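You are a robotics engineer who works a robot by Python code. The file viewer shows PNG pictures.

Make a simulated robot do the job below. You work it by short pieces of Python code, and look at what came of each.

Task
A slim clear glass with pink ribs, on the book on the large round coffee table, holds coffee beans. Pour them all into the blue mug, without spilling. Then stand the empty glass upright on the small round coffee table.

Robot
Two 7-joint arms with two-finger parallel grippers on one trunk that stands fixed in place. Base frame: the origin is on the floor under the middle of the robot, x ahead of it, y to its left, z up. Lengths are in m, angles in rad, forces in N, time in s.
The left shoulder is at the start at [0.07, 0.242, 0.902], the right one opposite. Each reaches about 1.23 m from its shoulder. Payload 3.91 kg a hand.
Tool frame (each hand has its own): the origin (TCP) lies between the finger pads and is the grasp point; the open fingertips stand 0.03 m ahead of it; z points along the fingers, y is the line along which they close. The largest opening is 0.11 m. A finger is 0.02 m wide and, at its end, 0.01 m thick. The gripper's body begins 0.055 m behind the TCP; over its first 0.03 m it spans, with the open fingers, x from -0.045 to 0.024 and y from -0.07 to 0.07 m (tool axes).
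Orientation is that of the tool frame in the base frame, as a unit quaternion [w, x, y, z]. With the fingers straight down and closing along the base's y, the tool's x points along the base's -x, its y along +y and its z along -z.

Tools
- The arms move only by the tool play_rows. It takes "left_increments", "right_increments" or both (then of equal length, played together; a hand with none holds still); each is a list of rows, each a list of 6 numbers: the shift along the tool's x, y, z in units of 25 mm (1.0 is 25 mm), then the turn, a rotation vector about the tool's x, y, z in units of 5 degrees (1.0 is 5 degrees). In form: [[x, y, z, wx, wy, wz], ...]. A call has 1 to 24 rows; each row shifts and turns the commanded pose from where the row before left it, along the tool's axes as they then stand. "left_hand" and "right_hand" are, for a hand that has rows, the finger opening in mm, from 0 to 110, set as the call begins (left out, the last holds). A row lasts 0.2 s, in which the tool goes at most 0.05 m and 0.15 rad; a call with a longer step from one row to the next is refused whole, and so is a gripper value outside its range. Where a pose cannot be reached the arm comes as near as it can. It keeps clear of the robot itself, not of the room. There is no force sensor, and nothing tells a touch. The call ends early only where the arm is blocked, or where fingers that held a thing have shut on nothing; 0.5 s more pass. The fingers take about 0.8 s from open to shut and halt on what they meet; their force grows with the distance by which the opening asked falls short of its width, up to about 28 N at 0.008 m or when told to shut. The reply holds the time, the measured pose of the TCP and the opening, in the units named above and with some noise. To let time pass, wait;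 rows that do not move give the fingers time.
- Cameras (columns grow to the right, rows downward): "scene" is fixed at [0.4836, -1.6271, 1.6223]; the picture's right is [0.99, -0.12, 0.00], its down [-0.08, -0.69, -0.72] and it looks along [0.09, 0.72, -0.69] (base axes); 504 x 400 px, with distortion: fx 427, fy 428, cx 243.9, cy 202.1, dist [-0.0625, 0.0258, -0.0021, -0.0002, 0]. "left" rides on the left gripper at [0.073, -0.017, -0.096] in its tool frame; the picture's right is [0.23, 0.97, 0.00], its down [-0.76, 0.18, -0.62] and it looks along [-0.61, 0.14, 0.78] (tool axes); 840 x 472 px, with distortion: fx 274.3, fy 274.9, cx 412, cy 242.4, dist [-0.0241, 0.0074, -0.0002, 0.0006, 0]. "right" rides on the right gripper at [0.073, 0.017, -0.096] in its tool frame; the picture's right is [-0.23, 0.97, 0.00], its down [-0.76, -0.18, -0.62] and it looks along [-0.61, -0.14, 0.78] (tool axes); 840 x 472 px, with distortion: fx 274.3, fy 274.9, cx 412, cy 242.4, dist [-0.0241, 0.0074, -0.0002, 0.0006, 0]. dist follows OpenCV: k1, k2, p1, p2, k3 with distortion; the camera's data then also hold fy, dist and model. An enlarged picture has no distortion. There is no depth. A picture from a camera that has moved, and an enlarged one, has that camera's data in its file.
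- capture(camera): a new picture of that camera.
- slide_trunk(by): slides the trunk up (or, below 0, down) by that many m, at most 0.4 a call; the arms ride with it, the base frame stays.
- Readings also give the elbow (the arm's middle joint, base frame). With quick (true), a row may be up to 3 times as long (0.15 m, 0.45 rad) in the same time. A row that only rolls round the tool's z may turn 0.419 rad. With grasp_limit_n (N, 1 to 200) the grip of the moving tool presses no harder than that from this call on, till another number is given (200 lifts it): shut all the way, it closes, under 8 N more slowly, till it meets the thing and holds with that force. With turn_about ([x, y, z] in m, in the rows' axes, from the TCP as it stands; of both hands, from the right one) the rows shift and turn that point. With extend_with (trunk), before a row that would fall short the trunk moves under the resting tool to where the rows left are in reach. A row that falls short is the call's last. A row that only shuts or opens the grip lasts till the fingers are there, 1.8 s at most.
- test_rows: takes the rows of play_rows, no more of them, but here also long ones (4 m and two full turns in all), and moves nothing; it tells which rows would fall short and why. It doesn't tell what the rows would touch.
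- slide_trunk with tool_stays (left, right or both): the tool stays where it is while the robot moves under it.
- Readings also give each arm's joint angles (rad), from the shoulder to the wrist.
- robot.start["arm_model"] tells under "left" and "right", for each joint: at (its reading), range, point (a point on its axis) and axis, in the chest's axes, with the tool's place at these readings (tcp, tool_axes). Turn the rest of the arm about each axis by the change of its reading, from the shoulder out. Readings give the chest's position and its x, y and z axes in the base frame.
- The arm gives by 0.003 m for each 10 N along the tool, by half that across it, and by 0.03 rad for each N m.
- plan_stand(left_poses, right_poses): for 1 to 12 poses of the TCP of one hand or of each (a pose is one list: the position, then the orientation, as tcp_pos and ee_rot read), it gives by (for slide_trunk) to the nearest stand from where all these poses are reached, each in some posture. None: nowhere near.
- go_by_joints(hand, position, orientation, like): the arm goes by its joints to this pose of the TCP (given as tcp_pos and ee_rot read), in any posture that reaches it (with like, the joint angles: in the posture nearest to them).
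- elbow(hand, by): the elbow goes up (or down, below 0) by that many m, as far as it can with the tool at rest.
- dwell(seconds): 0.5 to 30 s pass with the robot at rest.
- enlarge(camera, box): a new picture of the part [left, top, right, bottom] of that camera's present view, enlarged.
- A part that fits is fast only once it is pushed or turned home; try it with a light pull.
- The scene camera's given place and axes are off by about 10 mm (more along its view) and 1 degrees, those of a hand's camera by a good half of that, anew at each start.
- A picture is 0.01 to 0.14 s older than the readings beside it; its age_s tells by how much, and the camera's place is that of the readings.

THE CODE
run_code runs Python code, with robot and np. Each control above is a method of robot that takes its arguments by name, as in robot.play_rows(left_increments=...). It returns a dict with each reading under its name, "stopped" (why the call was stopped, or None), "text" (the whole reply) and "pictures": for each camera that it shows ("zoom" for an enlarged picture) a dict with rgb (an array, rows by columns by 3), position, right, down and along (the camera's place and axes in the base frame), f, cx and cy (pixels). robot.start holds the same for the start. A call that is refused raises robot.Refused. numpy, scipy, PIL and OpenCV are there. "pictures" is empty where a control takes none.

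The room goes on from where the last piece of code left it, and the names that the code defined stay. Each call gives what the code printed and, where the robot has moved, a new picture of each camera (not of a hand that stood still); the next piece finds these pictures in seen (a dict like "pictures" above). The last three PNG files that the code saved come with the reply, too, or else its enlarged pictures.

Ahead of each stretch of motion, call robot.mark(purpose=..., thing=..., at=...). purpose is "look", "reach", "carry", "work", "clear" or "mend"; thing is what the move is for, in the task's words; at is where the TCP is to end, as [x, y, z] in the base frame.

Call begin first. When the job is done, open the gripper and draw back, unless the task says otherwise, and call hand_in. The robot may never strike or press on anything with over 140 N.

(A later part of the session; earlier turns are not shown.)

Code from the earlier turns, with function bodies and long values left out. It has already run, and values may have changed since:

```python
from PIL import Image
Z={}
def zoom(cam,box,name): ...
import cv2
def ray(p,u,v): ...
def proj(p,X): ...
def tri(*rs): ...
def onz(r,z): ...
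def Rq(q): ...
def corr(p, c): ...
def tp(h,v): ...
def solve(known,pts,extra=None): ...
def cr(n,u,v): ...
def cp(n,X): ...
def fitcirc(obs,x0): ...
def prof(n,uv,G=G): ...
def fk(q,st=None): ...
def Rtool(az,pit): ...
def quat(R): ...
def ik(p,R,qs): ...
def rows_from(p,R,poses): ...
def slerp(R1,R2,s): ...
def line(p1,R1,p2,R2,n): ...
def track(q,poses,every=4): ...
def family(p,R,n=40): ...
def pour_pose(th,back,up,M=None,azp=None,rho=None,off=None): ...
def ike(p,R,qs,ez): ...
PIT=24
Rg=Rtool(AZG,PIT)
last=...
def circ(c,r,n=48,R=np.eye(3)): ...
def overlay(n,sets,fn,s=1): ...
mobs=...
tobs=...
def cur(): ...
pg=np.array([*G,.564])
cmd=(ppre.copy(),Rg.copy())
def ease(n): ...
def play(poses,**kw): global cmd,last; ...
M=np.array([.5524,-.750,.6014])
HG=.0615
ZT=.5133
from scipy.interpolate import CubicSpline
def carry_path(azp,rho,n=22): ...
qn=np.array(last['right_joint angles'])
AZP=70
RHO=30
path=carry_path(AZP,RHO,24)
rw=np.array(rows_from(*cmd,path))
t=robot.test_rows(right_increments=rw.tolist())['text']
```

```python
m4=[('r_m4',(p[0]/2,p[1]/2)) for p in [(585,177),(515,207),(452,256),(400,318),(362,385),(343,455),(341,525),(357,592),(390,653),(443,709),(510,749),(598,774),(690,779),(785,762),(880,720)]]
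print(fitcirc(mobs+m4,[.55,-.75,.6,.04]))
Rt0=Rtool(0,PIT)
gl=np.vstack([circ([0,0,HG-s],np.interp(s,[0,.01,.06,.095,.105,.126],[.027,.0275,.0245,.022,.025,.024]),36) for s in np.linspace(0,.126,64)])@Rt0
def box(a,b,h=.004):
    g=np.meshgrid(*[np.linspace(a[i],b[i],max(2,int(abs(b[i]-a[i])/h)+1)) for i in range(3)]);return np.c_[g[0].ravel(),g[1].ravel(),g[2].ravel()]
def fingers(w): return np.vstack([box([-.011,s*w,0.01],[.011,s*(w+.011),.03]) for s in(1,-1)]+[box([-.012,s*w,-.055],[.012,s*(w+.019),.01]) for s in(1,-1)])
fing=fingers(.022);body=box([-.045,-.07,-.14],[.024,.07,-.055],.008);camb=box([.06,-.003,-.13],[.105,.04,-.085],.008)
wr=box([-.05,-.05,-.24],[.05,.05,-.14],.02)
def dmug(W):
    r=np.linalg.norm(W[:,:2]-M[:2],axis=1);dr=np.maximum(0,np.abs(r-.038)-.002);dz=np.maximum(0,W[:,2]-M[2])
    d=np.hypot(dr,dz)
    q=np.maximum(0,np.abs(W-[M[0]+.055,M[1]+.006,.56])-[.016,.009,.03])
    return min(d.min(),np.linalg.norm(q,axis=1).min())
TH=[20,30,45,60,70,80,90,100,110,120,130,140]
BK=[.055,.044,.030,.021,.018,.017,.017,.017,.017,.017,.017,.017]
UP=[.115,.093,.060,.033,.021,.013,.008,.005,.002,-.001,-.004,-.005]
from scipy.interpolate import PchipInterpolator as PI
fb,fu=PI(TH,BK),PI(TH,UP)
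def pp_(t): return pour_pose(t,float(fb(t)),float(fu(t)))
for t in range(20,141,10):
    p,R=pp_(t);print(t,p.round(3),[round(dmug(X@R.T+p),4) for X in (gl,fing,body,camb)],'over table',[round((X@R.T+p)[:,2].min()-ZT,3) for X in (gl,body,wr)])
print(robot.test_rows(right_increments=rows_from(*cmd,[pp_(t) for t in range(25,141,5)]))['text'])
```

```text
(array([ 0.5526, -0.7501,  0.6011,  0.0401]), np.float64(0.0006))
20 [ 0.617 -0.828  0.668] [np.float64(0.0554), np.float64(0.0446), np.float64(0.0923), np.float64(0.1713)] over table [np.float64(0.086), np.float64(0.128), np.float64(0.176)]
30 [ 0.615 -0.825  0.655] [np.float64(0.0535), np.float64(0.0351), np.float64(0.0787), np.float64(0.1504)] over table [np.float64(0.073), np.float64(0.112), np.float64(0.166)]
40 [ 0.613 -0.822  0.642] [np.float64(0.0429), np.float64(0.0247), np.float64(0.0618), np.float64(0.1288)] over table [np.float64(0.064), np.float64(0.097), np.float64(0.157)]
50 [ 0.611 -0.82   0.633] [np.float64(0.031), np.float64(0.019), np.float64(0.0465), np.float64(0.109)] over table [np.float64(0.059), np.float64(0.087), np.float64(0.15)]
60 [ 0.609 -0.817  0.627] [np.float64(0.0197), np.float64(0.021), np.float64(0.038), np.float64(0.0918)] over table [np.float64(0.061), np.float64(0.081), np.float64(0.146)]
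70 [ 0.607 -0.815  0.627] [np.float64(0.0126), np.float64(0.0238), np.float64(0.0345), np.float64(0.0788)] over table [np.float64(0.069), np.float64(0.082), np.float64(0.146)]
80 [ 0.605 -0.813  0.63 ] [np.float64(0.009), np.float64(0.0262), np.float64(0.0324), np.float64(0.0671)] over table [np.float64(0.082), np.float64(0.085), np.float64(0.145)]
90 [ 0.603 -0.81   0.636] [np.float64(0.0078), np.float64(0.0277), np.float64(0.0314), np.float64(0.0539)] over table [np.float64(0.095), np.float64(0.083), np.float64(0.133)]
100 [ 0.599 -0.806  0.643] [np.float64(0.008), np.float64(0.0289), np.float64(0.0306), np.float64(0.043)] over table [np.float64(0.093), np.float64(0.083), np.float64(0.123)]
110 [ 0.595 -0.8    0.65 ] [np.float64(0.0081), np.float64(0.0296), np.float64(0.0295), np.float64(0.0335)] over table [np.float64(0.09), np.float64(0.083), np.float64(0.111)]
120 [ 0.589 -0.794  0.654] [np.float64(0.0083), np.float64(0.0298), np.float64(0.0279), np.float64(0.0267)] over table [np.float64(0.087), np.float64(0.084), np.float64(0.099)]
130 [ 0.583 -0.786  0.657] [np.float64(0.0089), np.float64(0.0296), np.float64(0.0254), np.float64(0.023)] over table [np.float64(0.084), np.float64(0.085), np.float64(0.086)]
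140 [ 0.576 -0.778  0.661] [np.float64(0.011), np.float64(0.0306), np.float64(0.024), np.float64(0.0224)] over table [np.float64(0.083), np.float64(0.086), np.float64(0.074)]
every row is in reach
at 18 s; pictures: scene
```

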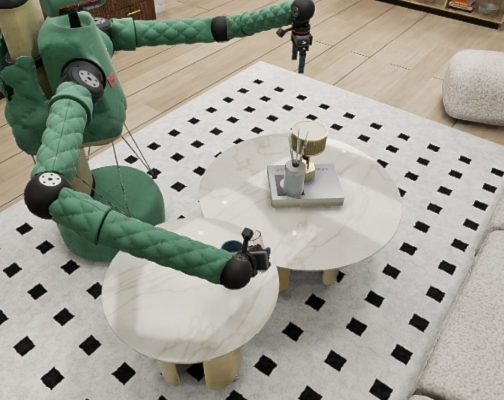

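```python
robot.mark(purpose='work',thing='pour the coffee beans into the blue mug',at=[float(v) for v in pp_(130)[0]])
play([pp_(t) for t in [22,26,31,36,41,46,51,56,60,64,67,70,72,74,75]])
```

```text
stopped None t 21.0 tcp [ 0.607  -0.8146  0.6283] err [ 0.0008 -0.0005  0.0004] [ 0.    -0.001  0.   ] gap 0.0441 q [1.042, 1.784, -1.478, 1.681, 2.782, -0.435, 0.236] elbow [0.0023, -0.7784, 0.9411] chest [0.0066, -0.0049, 0.9057]
at 21 s; pictures: scene, right
```

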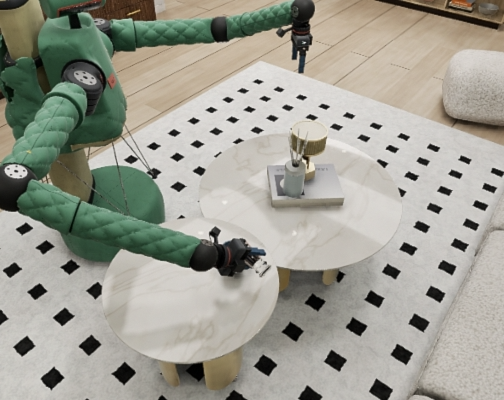

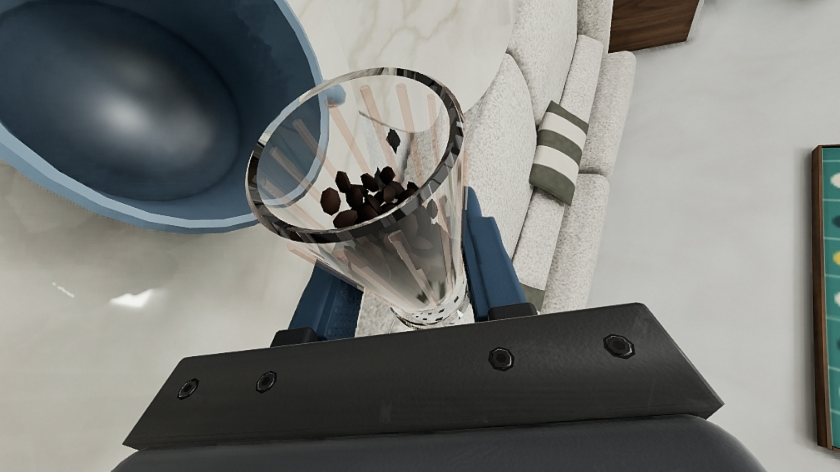

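```python
Z['r_5']=seen['right'];p,R=cmd
a=np.radians(AZP+90-RHO);d=np.array([np.cos(a),np.sin(a),0])
lip=M-d*float(fb(75))+[0,0,float(fu(75))]
overlay('r_5',[circ(M,.04,96),gl[:36]@R.T+p,np.array([lip-[0,0,s] for s in np.linspace(0,.09,30)])],'ov.png',2)
print(robot.test_rows(right_increments=rows_from(*cmd,[pp_(t) for t in np.linspace(77,140,24)]))['text'])
```

```text
every row is in reach
at 21 s; pictures: scene, ov.png
```

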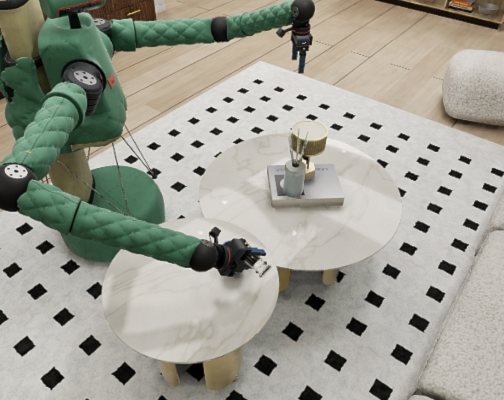

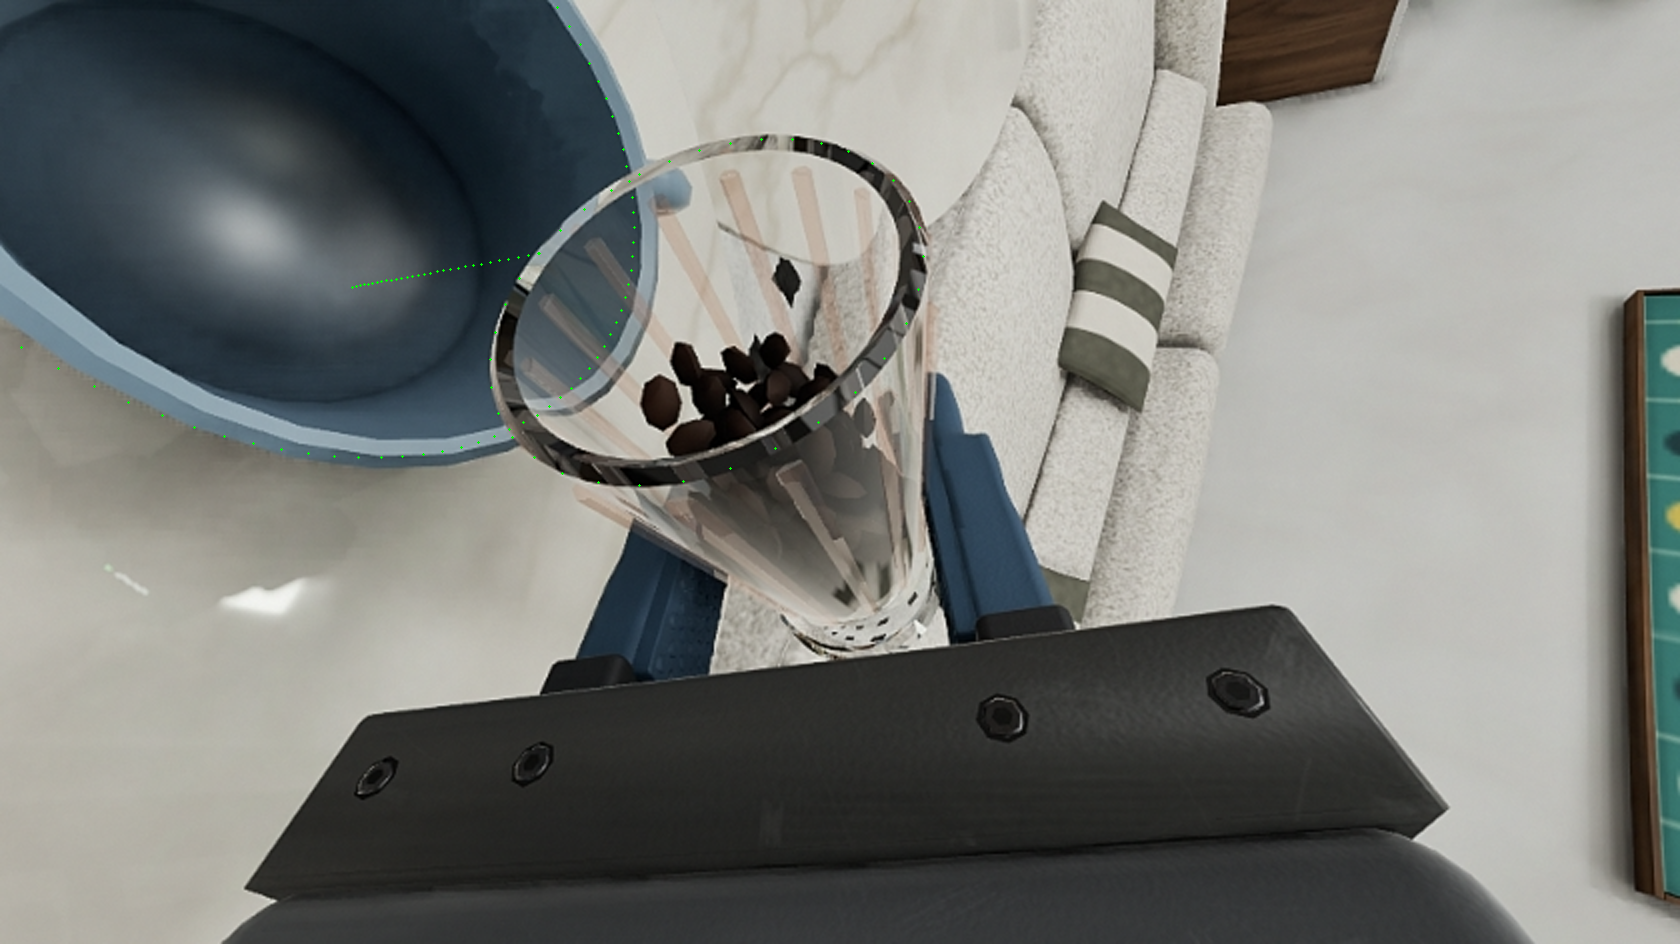

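```python
play([pp_(t) for t in np.linspace(75,108,23)[1:]])
```

```text
stopped None t 26.0 tcp [ 0.5949 -0.802   0.6481] err [-0.0007 -0.0005 -0.0004] [-0.001 -0.002  0.002] gap 0.0441 q [1.881, 1.918, -2.142, 1.826, 2.515, -0.161, -0.12] elbow [-0.0679, -0.7608, 0.8272] chest [0.0062, -0.0049, 0.906]
at 26 s; pictures: scene, right
```

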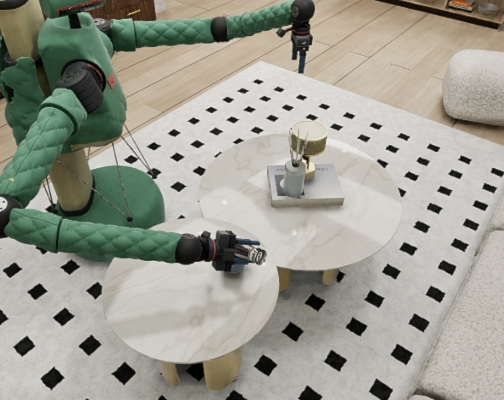

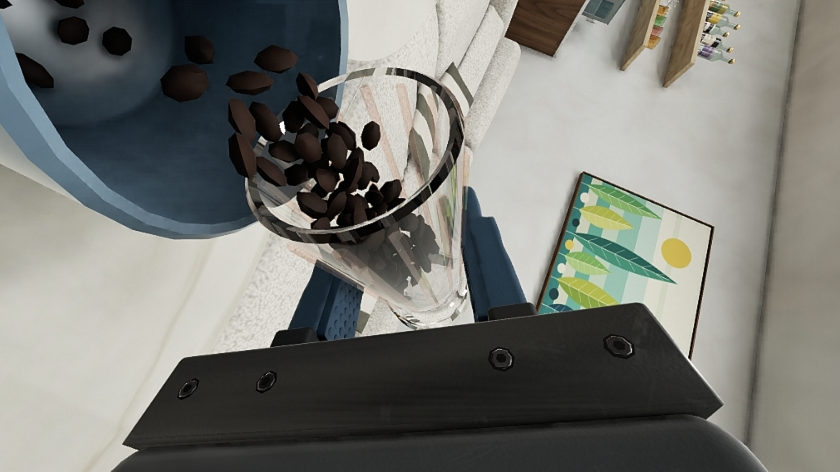

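```python
play([pp_(t) for t in [109,110,111,112,113,114,115.2,116.5,118,119.5,121,123,125,127,129,130.5,131.5,132]])
```

```text
stopped None t 32.3 tcp [ 0.582  -0.7849  0.6584] err [ 0.0008 -0.0006  0.0002] [-0.002 -0.003  0.003] gap 0.0441 q [2.347, 2.15, -2.396, 1.885, 2.337, -0.148, -0.49] elbow [-0.1053, -0.7097, 0.6859] chest [0.0063, -0.0043, 0.9044]
at 32 s; pictures: scene, right
```

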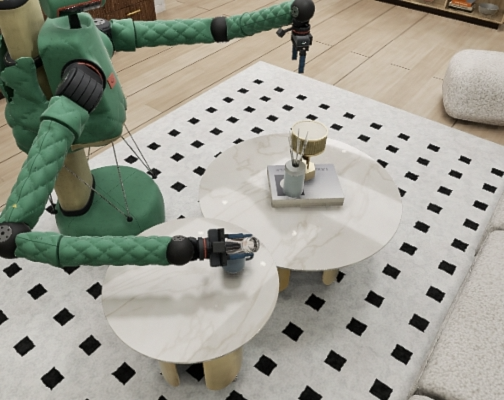

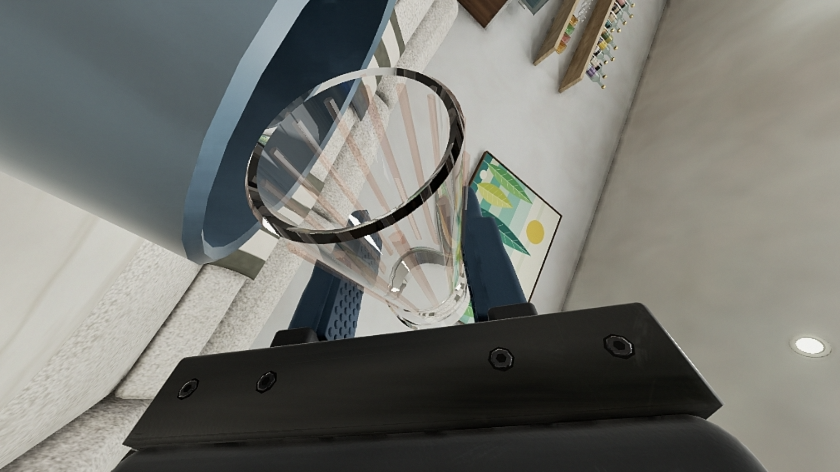

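```python
zoom('right',[220,55,520,345],'r_empty')
zoom('scene',[195,215,280,290],'s_pour')
PL=np.array([.535,-.895]);ZPL=ZT+(.564-.4995)
def ret_path(n=24,azl=65,h=.018):
    Rl=Rtool(azl,PIT)
    keys=[pp_(132),pour_pose(110,.020,.012),pour_pose(85,.030,.032),pour_pose(55,.05,.07)]
    W=np.array([k[0] for k in keys]+[[.595,-.868,.640],[PL[0]+.012,PL[1]+.003,ZPL+h+.022],[*PL,ZPL+h]])
    u=np.array([0,.14,.29,.46,.66,.88,1]);cs=PI(u,W);ft=PI(u,[132,110,85,55,24,1,0]);fa=PI(u,[AZP]*4+[(AZP+azl)/2,azl,azl])
    v=np.minimum(1,np.minimum(np.arange(1,n+1)/3.5,np.arange(n,0,-1)/4));ss=np.cumsum(v)/v.sum()
    return [(cs(s),pour_pose(float(ft(s)),0,0,azp=float(fa(s)))[1]) for s in np.clip(ss,0,1)]
rp=ret_path()
for p,R in rp: print(p.round(3),[round(float(dmug(X@R.T+p)),3) for X in (gl,fing,body,camb)],[round(float((X@R.T+p)[:,2].min()-ZT),3) for X in (gl,body,wr)])
rw=np.array(rows_from(*cmd,rp));print(np.linalg.norm(rw[:,:3],axis=1).max()*.025,np.linalg.norm(rw[:,3:],axis=1).max()*5)
track(np.array(last['right_joint angles']),rp,3)
print(robot.test_rows(right_increments=rw.tolist())['text'])
```

```text
r_empty {'position': array([ 0.4782, -0.7298,  0.6188]), 'right': array([0.028 , 0.5976, 0.8014]), 'down': array([-0.5662, -0.6512,  0.5053]), 'along': array([ 0.8238, -0.4679,  0.3202]), 'f': 442.6, 'cx': 489.6, 'cy': 306.8, 'age_s': 0.032, 'rgb': (475, 840, 3)}
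s_pour {'position': array([ 0.4836, -1.6271,  1.6223]), 'right': array([ 0.9929, -0.1191,  0.    ]), 'down': array([-0.0823, -0.6861, -0.7228]), 'along': array([ 0.0861,  0.7177, -0.691 ]), 'f': 2243.6, 'cx': 285.6, 'cy': -67.6, 'age_s': 0.027, 'rgb': (396, 504, 3)}
[ 0.583 -0.786  0.659] [0.01, 0.03, 0.026, 0.023] [0.085, 0.086, 0.087]
[ 0.586 -0.79   0.659] [0.01, 0.032, 0.029, 0.025] [0.088, 0.087, 0.094]
[ 0.59  -0.795  0.66 ] [0.012, 0.034, 0.032, 0.029] [0.092, 0.089, 0.105]
[ 0.595 -0.801  0.66 ] [0.015, 0.037, 0.036, 0.036] [0.098, 0.092, 0.118]
[ 0.6   -0.807  0.659] [0.019, 0.039, 0.039, 0.046] [0.104, 0.096, 0.13]
[ 0.606 -0.813  0.657] [0.022, 0.041, 0.042, 0.058] [0.11, 0.098, 0.142]
[ 0.611 -0.819  0.655] [0.027, 0.043, 0.045, 0.073] [0.116, 0.102, 0.155]
[ 0.615 -0.825  0.655] [0.035, 0.046, 0.049, 0.09] [0.107, 0.109, 0.169]
[ 0.62  -0.829  0.656] [0.045, 0.048, 0.054, 0.106] [0.1, 0.112, 0.176]
[ 0.625 -0.833  0.657] [0.055, 0.05, 0.061, 0.119] [0.094, 0.112, 0.177]
[ 0.627 -0.838  0.658] [0.063, 0.053, 0.07, 0.132] [0.088, 0.112, 0.177]
[ 0.624 -0.845  0.656] [0.068, 0.054, 0.078, 0.141] [0.082, 0.111, 0.174]
[ 0.617 -0.852  0.652] [0.069, 0.051, 0.087, 0.149] [0.074, 0.108, 0.167]
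[ 0.607 -0.859  0.647] [0.069, 0.049, 0.096, 0.154] [0.066, 0.104, 0.16]
[ 0.598 -0.866  0.641] [0.069, 0.048, 0.104, 0.16] [0.06, 0.1, 0.152]
[ 0.588 -0.872  0.637] [0.07, 0.049, 0.113, 0.166] [0.055, 0.097, 0.145]
[ 0.577 -0.879  0.633] [0.072, 0.052, 0.123, 0.172] [0.051, 0.095, 0.137]
[ 0.565 -0.885  0.628] [0.074, 0.056, 0.133, 0.178] [0.048, 0.093, 0.13]
[ 0.555 -0.889  0.623] [0.076, 0.06, 0.14, 0.183] [0.044, 0.09, 0.123]
[ 0.547 -0.892  0.618] [0.078, 0.063, 0.144, 0.184] [0.039, 0.085, 0.116]
[ 0.541 -0.894  0.61 ] [0.079, 0.065, 0.145, 0.182] [0.032, 0.078, 0.108]
[ 0.538 -0.895  0.603] [0.081, 0.067, 0.145, 0.18] [0.025, 0.071, 0.101]
[ 0.536 -0.895  0.598] [0.081, 0.067, 0.145, 0.179] [0.02, 0.066, 0.096]
[ 0.535 -0.895  0.596] [0.081, 0.068, 0.145, 0.178] [0.018, 0.064, 0.094]
0.013797015961349694 8.463469128313536
2 [ 2.09  1.99 -2.27  1.85  2.44 -0.12 -0.27] 0.0 elbow [-0.09 -0.75  0.78] wrist [ 0.4  -0.81  0.7 ]
5 [ 1.67  1.84 -1.95  1.76  2.46 -0.27  0.18] 0.0 elbow [-0.04 -0.77  0.87] wrist [ 0.43 -0.84  0.73]
8 [ 1.55  1.76 -1.81  1.61  2.44 -0.6   0.57] 0.0 elbow [ 0.   -0.78  0.89] wrist [ 0.48 -0.89  0.76]
11 [ 1.53  1.67 -1.78  1.42  2.54 -0.94  0.82] 0.0 elbow [ 0.05 -0.78  0.89] wrist [ 0.51 -0.94  0.77]
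14 [ 1.5   1.63 -1.81  1.27  2.7  -1.2   0.99] 0.0 elbow [ 0.07 -0.78  0.89] wrist [ 0.51 -0.99  0.75]
17 [ 1.46  1.6  -1.85  1.15  2.86 -1.41  1.13] 0.0 elbow [ 0.09 -0.78  0.88] wrist [ 0.49 -1.03  0.72]
20 [ 2.17  1.63 -2.57  1.12  2.86 -1.49  1.2 ] 0.39 elbow [ 0.08 -0.78  0.87] wrist [ 0.47 -1.05  0.69]
23 [ 2.15  1.64 -2.57  1.12  2.86 -1.48  1.18] 0.8 elbow [ 0.07 -0.78  0.86] wrist [ 0.46 -1.05  0.68]
right hand would fall short: row 22 (row 22: joint 3, 5 at its end (1 is at the shoulder); short by 0.009 m and 0.017 rad; another posture of the arm reaches the last pose; with extend_with the robot looks for a place from which the rows are in reach)
at 32 s; pictures: scene, r_empty.png, s_pour.png
```

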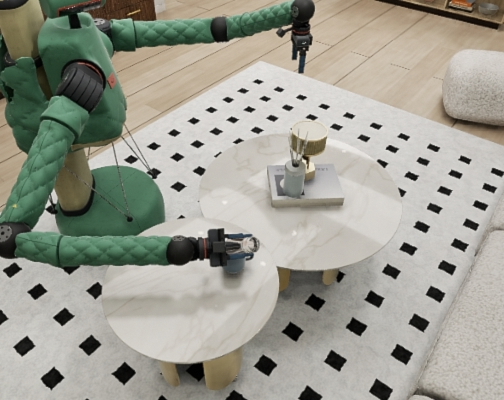

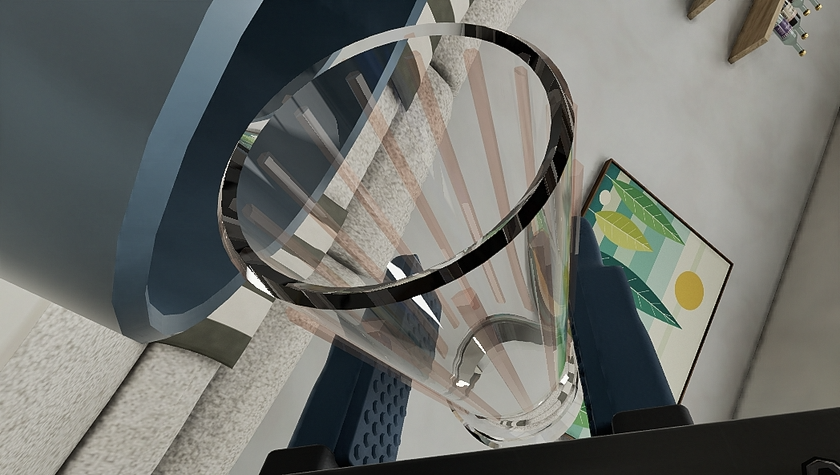

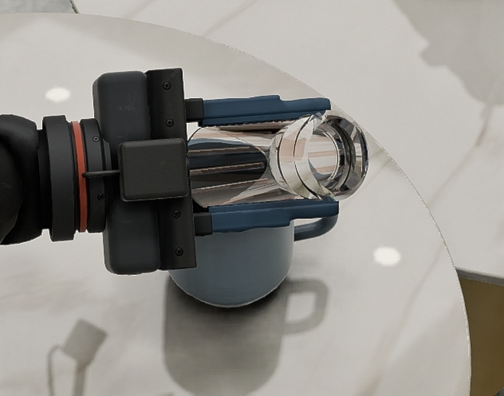

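```python
def ret_path(PL,azl,n=24,h=.018):
    keys=[pp_(132),pour_pose(110,.020,.012),pour_pose(85,.030,.032),pour_pose(55,.05,.07,azp=AZP+(azl-AZP)*.2)]
    e=np.array([*PL,ZPL+h]);k=keys[-1][0]
    W=np.array([k[0] for k in keys]+[[*(k*.55+e*.45)[:2],.645],[*(k*.08+e*.92)[:2],ZPL+h+.022],e])
    u=np.array([0,.14,.29,.47,.67,.88,1]);cs=PI(u,W);ft=PI(u,[132,110,85,55,24,1,0]);fa=PI(u,AZP+(azl-AZP)*np.array([0,0,0,.2,.6,.97,1]))
    v=np.minimum(1,np.minimum(np.arange(1,n+1)/3,np.arange(n,0,-1)/3));ss=np.cumsum(v)/v.sum()
    return [(cs(s),pour_pose(float(ft(s)),0,0,azp=float(fa(s)))[1]) for s in np.clip(ss,0,1)]
for PL,azl in (((.535,-.89),45),((.535,-.89),35),((.52,-.885),40),((.50,-.88),45),((.49,-.87),50),((.53,-.89),25)):
    rp=ret_path(PL,azl,20);Rl=rp[-1][1];e=np.array([*PL,ZPL-.004])
    full=rp+[(e,Rl),(e-Rl[:,2]*.04,Rl),(e-Rl[:,2]*.08+[0,0,.02],Rl),(e-Rl[:,2]*.12+[0,0,.1],Rl)]
    print(PL,azl,robot.test_rows(right_increments=rows_from(*cmd,full))['text'])
    q=track(np.array(last['right_joint angles']),full[:21],21);track(q,full[21:],3)
```

```text
(0.535, -0.89) 45 every row is in reach
20 [ 2.05  1.76 -2.41  1.28  2.86 -1.12  1.33] 0.0 elbow [ 0.01 -0.78  0.84] wrist [ 0.41 -1.01  0.65]
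2 [ 1.97  1.88 -1.97  1.23  2.62 -1.4   1.58] 0.0 elbow [-0.05 -0.77  0.83] wrist [ 0.33 -1.09  0.8 ]
(0.535, -0.89) 35 every row is in reach
20 [ 1.95  1.82 -2.31  1.38  2.86 -0.93  1.4 ] 0.0 elbow [-0.02 -0.77  0.83] wrist [ 0.39 -0.99  0.65]
2 [ 1.82  1.96 -1.87  1.38  2.64 -1.18  1.66] 0.0 elbow [-0.1  -0.76  0.84] wrist [ 0.3  -1.05  0.8 ]
(0.52, -0.885) 40 every row is in reach
20 [ 1.92  1.82 -2.29  1.36  2.86 -1.02  1.36] 0.0 elbow [-0.02 -0.77  0.84] wrist [ 0.39 -1.    0.65]
2 [ 1.82  1.95 -1.87  1.34  2.66 -1.28  1.61] 0.0 elbow [-0.09 -0.76  0.85] wrist [ 0.3  -1.07  0.8 ]
(0.5, -0.88) 45 every row is in reach
20 [ 1.87  1.82 -2.25  1.36  2.86 -1.11  1.32] 0.0 elbow [-0.02 -0.77  0.84] wrist [ 0.38 -1.    0.65]
2 [ 1.79  1.93 -1.86  1.3   2.68 -1.38  1.55] 0.0 elbow [-0.08 -0.76  0.85] wrist [ 0.3  -1.08  0.8 ]
(0.49, -0.87) 50 every row is in reach
20 [ 1.83  1.81 -2.23  1.36  2.86 -1.18  1.28] 0.0 elbow [-0.02 -0.78  0.85] wrist [ 0.38 -1.    0.65]
2 [ 1.78  1.91 -1.87  1.27  2.69 -1.46  1.5 ] 0.0 elbow [-0.07 -0.76  0.86] wrist [ 0.31 -1.09  0.8 ]
(0.53, -0.89) 25 every row is in reach
20 [ 1.88  1.87 -2.24  1.48  2.86 -0.73  1.47] 0.0 elbow [-0.05 -0.77  0.84] wrist [ 0.37 -0.96  0.65]
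2 [ 1.68  2.04 -1.79  1.54  2.67 -0.94  1.72] 0.0 elbow [-0.14 -0.74  0.87] wrist [ 0.27 -1.01  0.8 ]
at 32 s; pictures: scene
```

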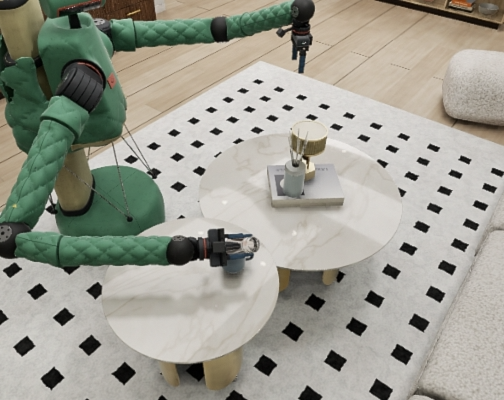

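```python
PL=(.52,-.885);rp=ret_path(PL,40,24,h=.012)
cl=np.array([[dmug(X@R.T+p) for X in (gl,fing,body,camb)]+[(X@R.T+p)[:,2].min()-ZT for X in (gl,body,wr)] for p,R in rp]).min(0);print(cl.round(3))
p,R=rp[-1];print('open fingers to mug',dmug(fingers(.055)@R.T+p-[0,0,.012]))
rw=np.array(rows_from(*cmd,rp));mx=np.linalg.norm(rw[:,3:],axis=1).max()*5;print(mx)
t=robot.test_rows(right_increments=rw.tolist())['text'];print(t)
if t.startswith('every row') and cl.min()>.007 and mx<8.59:
    robot.mark(purpose='carry',thing='empty glass, onto the small round coffee table',at=[*PL,float(ZPL)])
    play(rp)
```

```text
[0.01  0.031 0.026 0.023 0.012 0.058 0.088]
open fingers to mug 0.04142364782196597
7.912416375427452
every row is in reach
stopped None t 37.6 tcp [ 0.5192 -0.8853  0.5905] err [-0.0008 -0.0003  0.0007] [-0.004  0.003  0.003] gap 0.0441 q [1.883, 1.84, -2.211, 1.396, 2.827, -1.021, 1.395] elbow [-0.0354, -0.7755, 0.8407] chest [0.006, -0.0049, 0.9048]
at 38 s; pictures: scene, right
```

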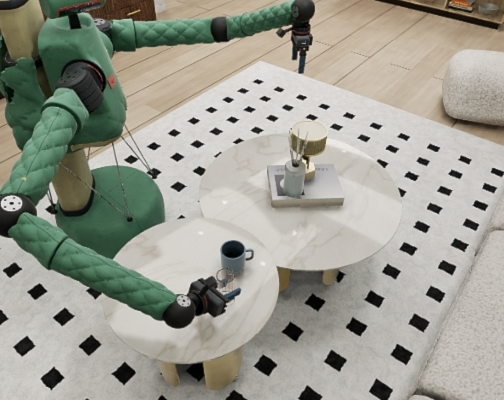

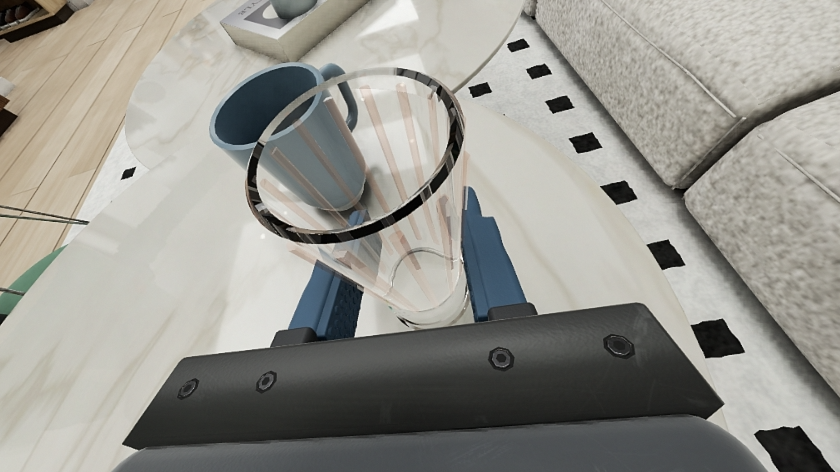

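```python
Z['r_6']=seen['right']
overlay('r_6',[circ([.4124,-.7855,ZT],.2811,200),circ(M,.04)],'ov.png',2)
zoom('scene',[185,228,275,325],'s_place')
overlay('s_mug',[circ([M[0],M[1],ZT],.03),circ(M,.04)],'ov2.png',2)
```

```text
s_place {'position': array([ 0.4836, -1.6271,  1.6223]), 'right': array([ 0.9929, -0.1191,  0.    ]), 'down': array([-0.0823, -0.6861, -0.7228]), 'along': array([ 0.0861,  0.7177, -0.691 ]), 'f': 1728.4, 'cx': 308.6, 'cy': -104.8, 'age_s': 0.048, 'rgb': (396, 504, 3)}
at 38 s; pictures: ov.png, s_place.png, ov2.png
```

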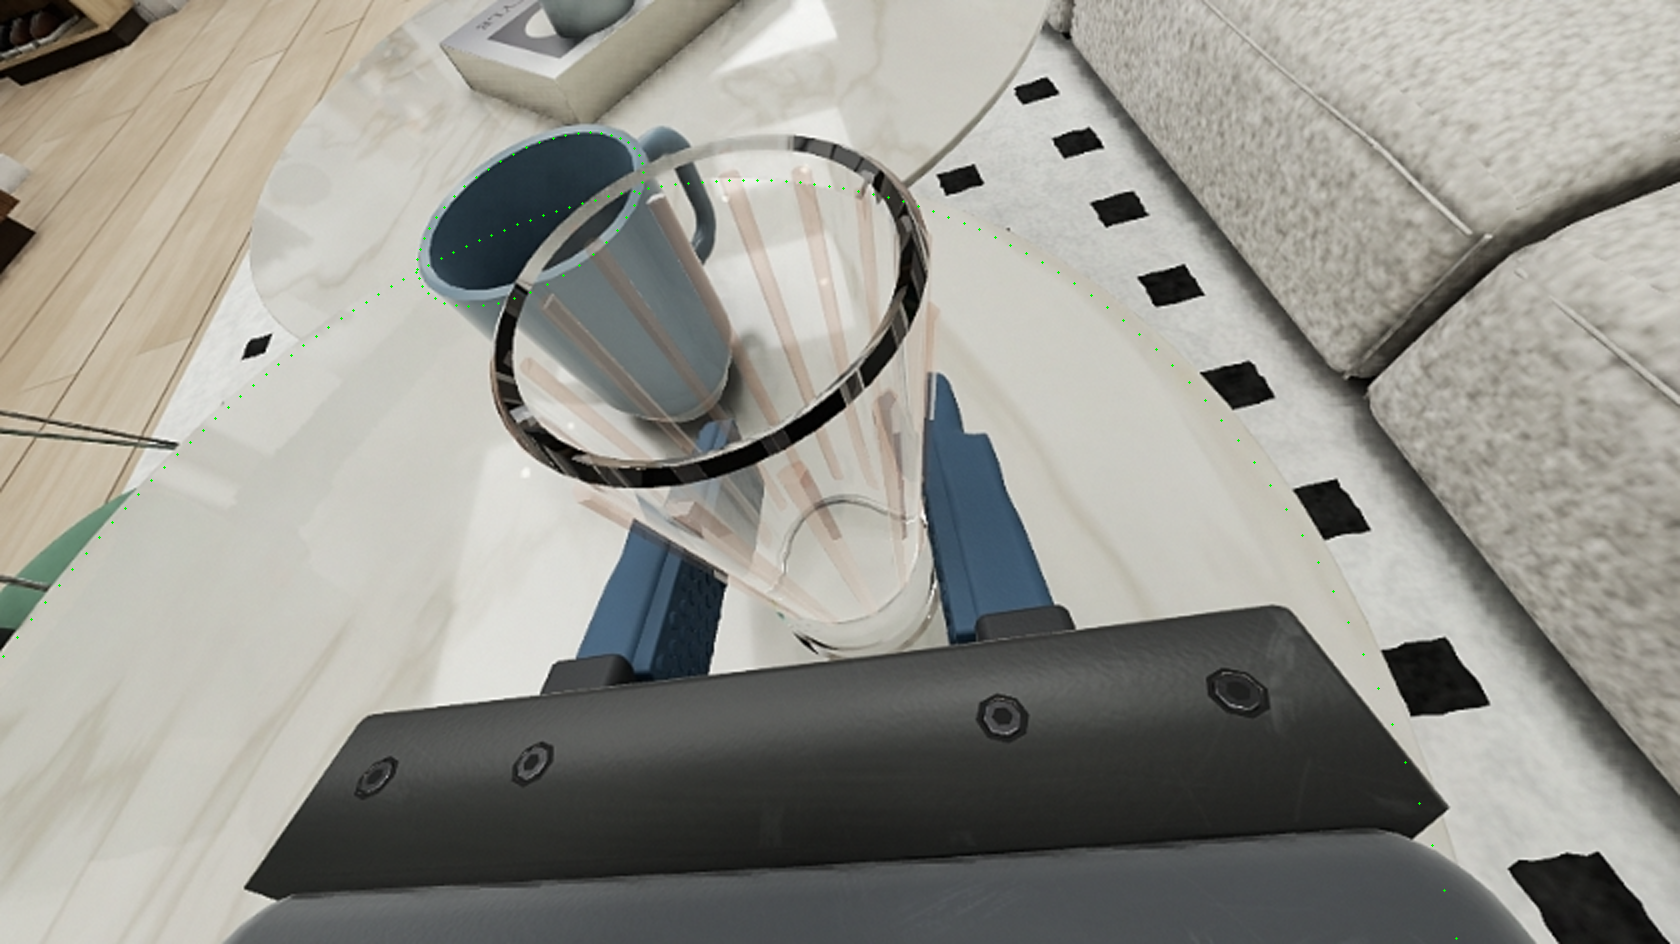

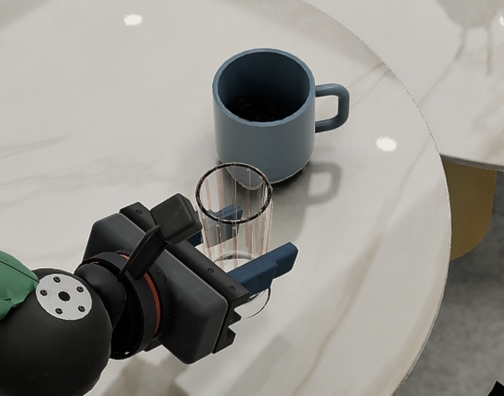

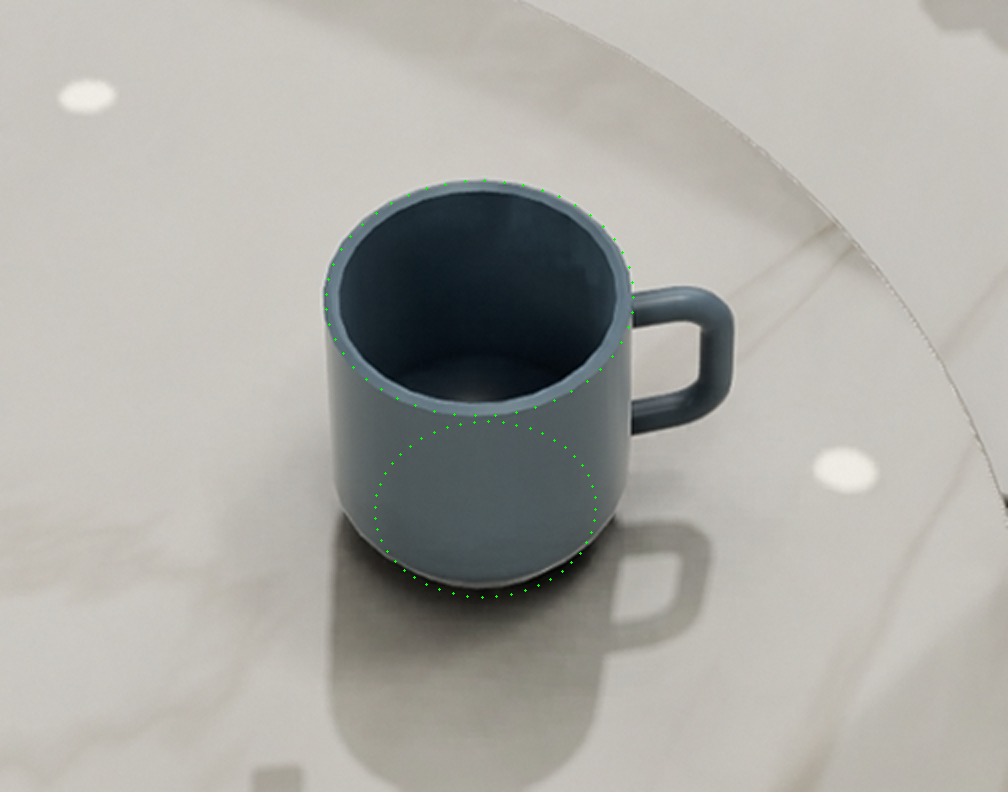

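```python
t6=[('r_6',(p[0]/2-.25,p[1]/2-.25)) for p in [(15,630),(48,588),(135,489),(178,444),(300,340),(1010,231),(1202,372),(1294,490),(1323,539),(1382,651),(1406,713)]]
f=fitcirc(tobs+t6,[.4,-.85,.5,.3]);print(f)
zt=float(np.clip(f[0][2],.512,.517));ze=zt+(.564-.4995)-.001
p,R=cmd
play([(np.array([p[0],p[1],p[2]+(ze-p[2])*s]),R) for s in (.3,.6,.82,.94,1)])
```

```text
(array([ 0.4133, -0.7869,  0.5167,  0.2805]), np.float64(0.0057))
stopped None t 38.8 tcp [ 0.5193 -0.8858  0.5802] err [-0.0007 -0.0008  0.    ] [-0.003  0.005  0.005] gap 0.0441 q [1.887, 1.833, -2.239, 1.389, 2.85, -1.014, 1.367] elbow [-0.0309, -0.7735, 0.8411] chest [0.006, -0.0049, 0.9049]
at 39 s; pictures: scene, right
```

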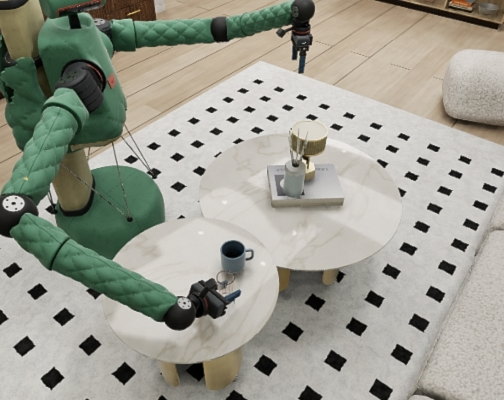

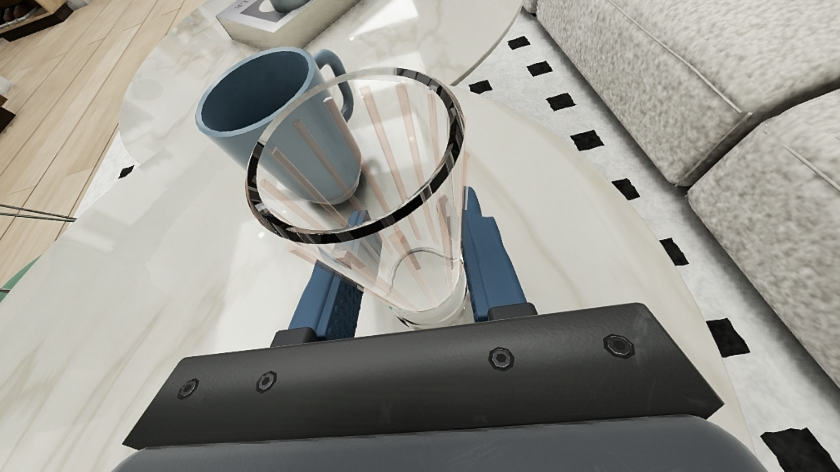

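```python
Z['r_7']=seen['right']
print(Z['r_7']['position']-Z['r_6']['position'],Z['r_7']['along']-Z['r_6']['along'])
zoom('scene',[195,258,262,318],'s_set')
a=Z['r_6']['rgb'][190:340,280:500];b=Z['r_7']['rgb'][190:340,280:500];c=Z['r_3']['rgb'][190:340,280:500];d_=Z['r_2']['rgb'][190:340,280:500]
Image.fromarray(cv2.resize(np.vstack([np.hstack([a,b]),np.hstack([d_,c])]),None,fx=3,fy=3,interpolation=cv2.INTER_CUBIC)).save('cmp.png')
```

```text
[ 0.0004  0.0007 -0.0094] [0.0003 0.0002 0.0002]
s_set {'position': array([ 0.4836, -1.6271,  1.6223]), 'right': array([ 0.9929, -0.1191,  0.    ]), 'down': array([-0.0823, -0.6861, -0.7228]), 'along': array([ 0.0861,  0.7177, -0.691 ]), 'f': 2785.5, 'cx': 353.0, 'cy': -364.4, 'age_s': 0.024, 'rgb': (396, 504, 3)}
at 39 s; pictures: s_set.png, cmp.png
```

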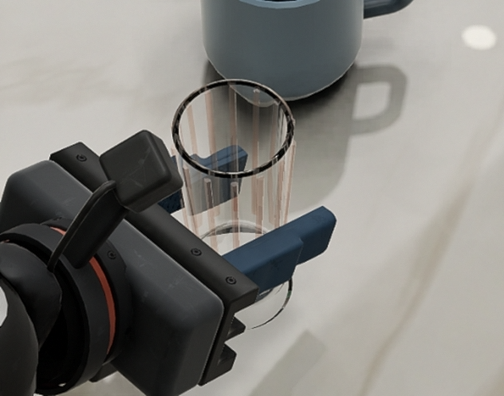

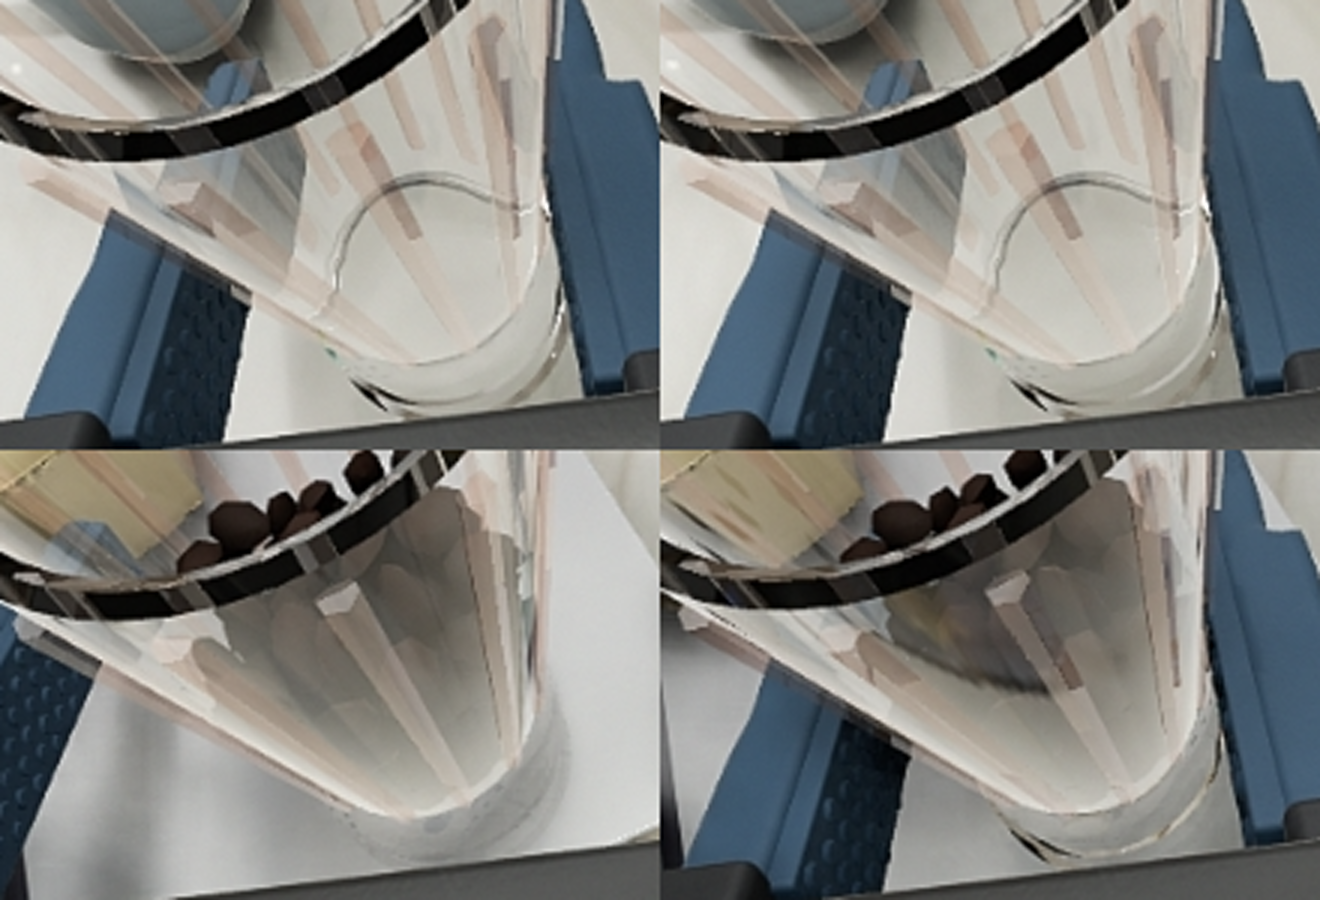

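```python
p,R=cmd
play([(p-[0,0,dz],R) for dz in (.0015,.0028,.0035)])
c=robot.capture(camera='right')['pictures']['right'];Z['r_8']=c
print(c['position']-Z['r_7']['position'],c['along']-Z['r_7']['along'])
a=Z['r_7']['rgb'][190:340,280:500];b=c['rgb'][190:340,280:500]
Image.fromarray(cv2.resize(np.hstack([a,b]),None,fx=3,fy=3,interpolation=cv2.INTER_CUBIC)).save('cmp.png')
zoom('scene',[195,258,262,318],'s_set');
```

```text
stopped None t 39.5 tcp [ 0.5192 -0.8862  0.5797] err [-0.0008 -0.0012  0.003 ] [-0.004  0.002  0.004] gap 0.0441 q [1.887, 1.829, -2.246, 1.384, 2.855, -1.016, 1.361] elbow [-0.0274, -0.7727, 0.8406] chest [0.0059, -0.0039, 0.9042]
[-0.0013  0.0002  0.0006] [ 0.0017 -0.0019 -0.0003]
s_set {'position': array([ 0.4836, -1.6271,  1.6223]), 'right': array([ 0.9929, -0.1191,  0.    ]), 'down': array([-0.0823, -0.6861, -0.7228]), 'along': array([ 0.0861,  0.7177, -0.691 ]), 'f': 2785.5, 'cx': 353.0, 'cy': -364.4, 'age_s': 0.024, 'rgb': (396, 504, 3)}
at 40 s; pictures: scene, cmp.png, s_set.png
```

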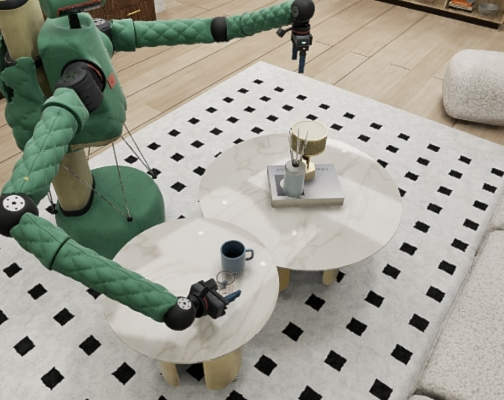

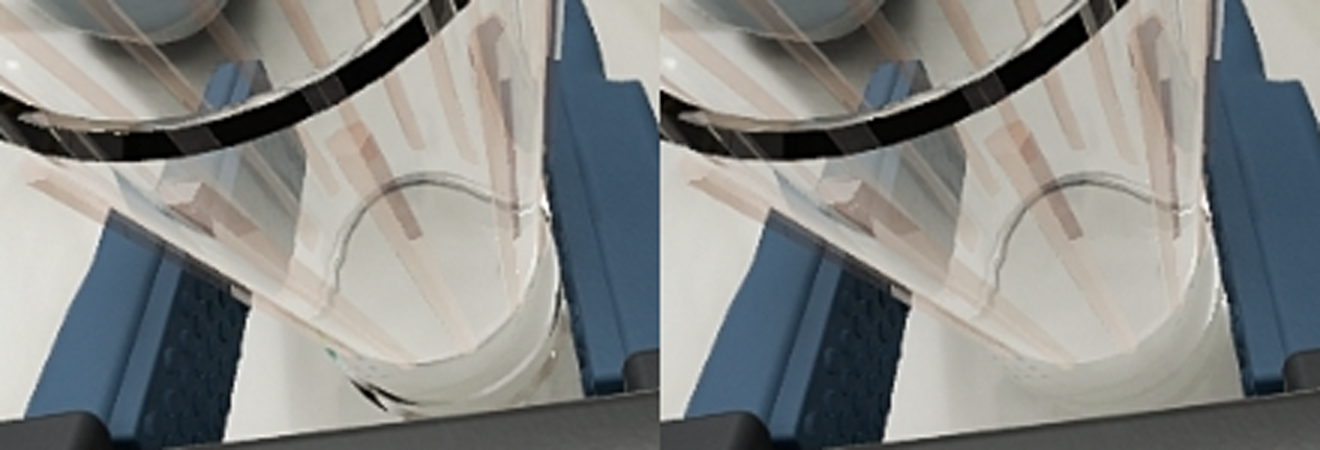

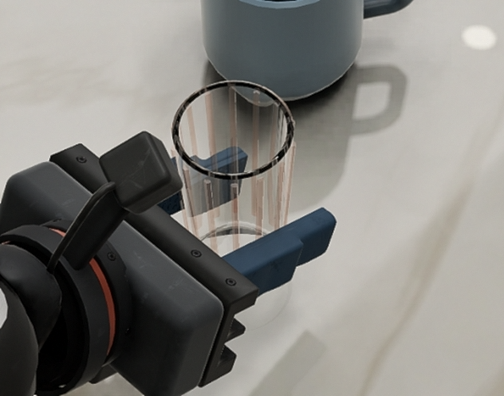

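```python
p,R=cmd;z=R[:,2]
W=np.array([p,p-z*.045+[0,0,.003],p-z*.095+[0,0,.035],p-z*.125+[0,0,.12]]);cs=CubicSpline([0,.25,.58,1],W)
path=[(p,R)]*4+[(cs(s),R) for s in ease(10)]
t=robot.test_rows(right_increments=rows_from(*cmd,path))['text'];print(t)
if t.startswith('every row'):
    robot.mark(purpose='clear',thing='empty glass',at=[float(v) for v in W[-1]])
    play(path,right_hand=100)
    zoom('scene',[195,228,270,315],'e_glass');zoom('scene',[90,205,300,375],'e_small');zoom('scene',[185,120,415,290],'e_large')
```

```text
every row is in reach
stopped None t 43.5 tcp [ 0.4318 -0.9575  0.7472] err [-0.0007  0.0009 -0.0003] [-0.001  0.001  0.   ] gap 0.1005 q [1.852, 1.974, -1.827, 1.363, 2.604, -1.307, 1.662] elbow [-0.0994, -0.7525, 0.841] chest [0.0055, -0.0051, 0.9059]
e_glass {'position': array([ 0.4836, -1.6271,  1.6223]), 'right': array([ 0.9929, -0.1191,  0.    ]), 'down': array([-0.0823, -0.6861, -0.7228]), 'along': array([ 0.0861,  0.7177, -0.691 ]), 'f': 1929.7, 'cx': 303.6, 'cy': -117.0, 'age_s': 0.039, 'rgb': (396, 504, 3)}
e_small {'position': array([ 0.4836, -1.6271,  1.6223]), 'right': array([ 0.9929, -0.1191,  0.    ]), 'down': array([-0.0823, -0.6861, -0.7228]), 'along': array([ 0.0861,  0.7177, -0.691 ]), 'f': 975.8, 'cx': 366.0, 'cy': -6.7, 'age_s': 0.039, 'rgb': (396, 504, 3)}
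e_large {'position': array([ 0.4836, -1.6271,  1.6223]), 'right': array([ 0.9929, -0.1191,  0.    ]), 'down': array([-0.0823, -0.6861, -0.7228]), 'along': array([ 0.0861,  0.7177, -0.691 ]), 'f': 925.5, 'cx': 128.2, 'cy': 190.7, 'age_s': 0.039, 'rgb': (396, 504, 3)}
at 43 s; pictures: scene, right, e_glass.png, e_small.png, e_large.png
```

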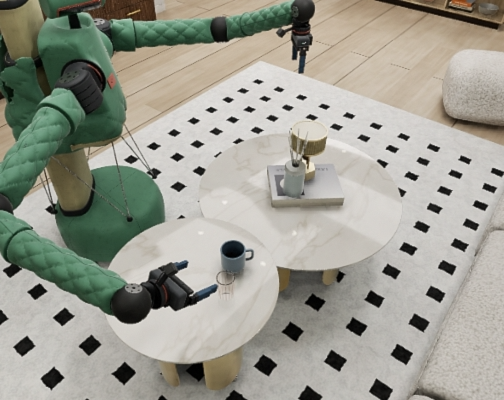

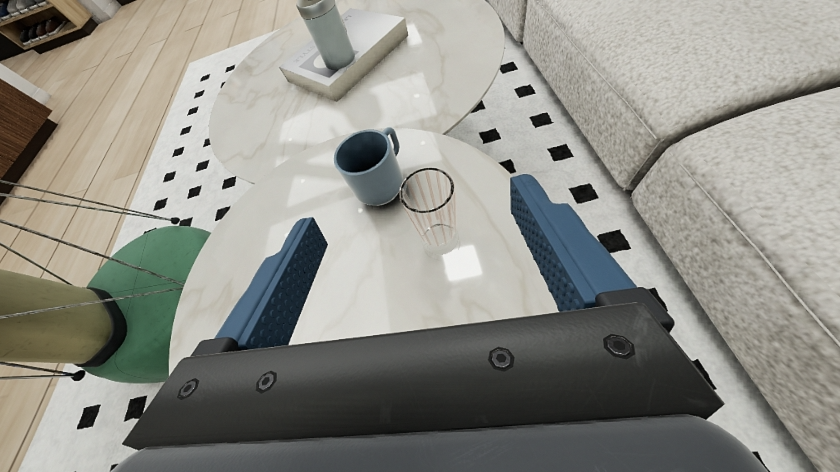

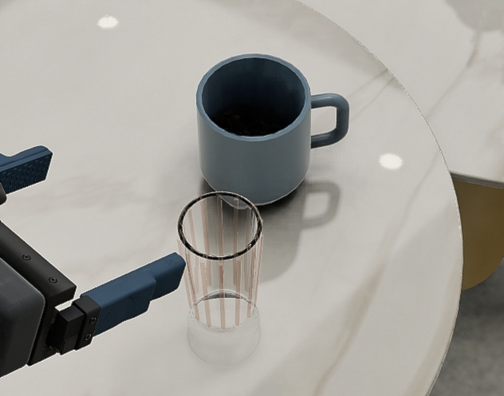

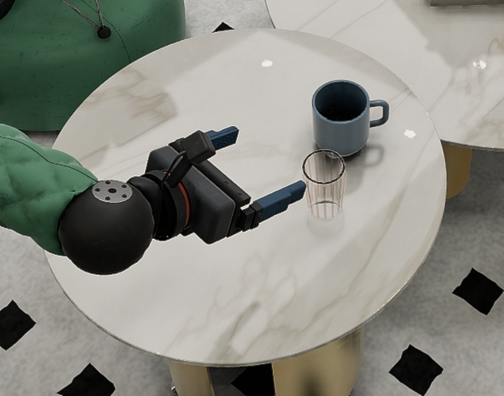

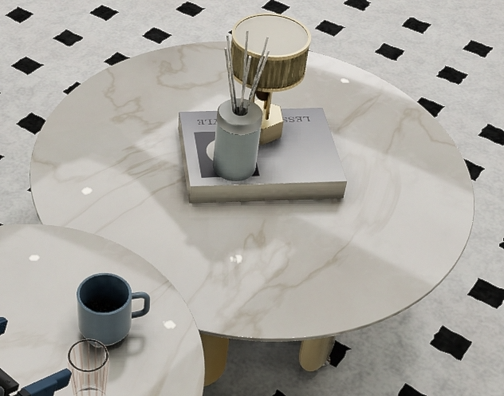

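Request:
hand_in()

```text
Handed in.
```

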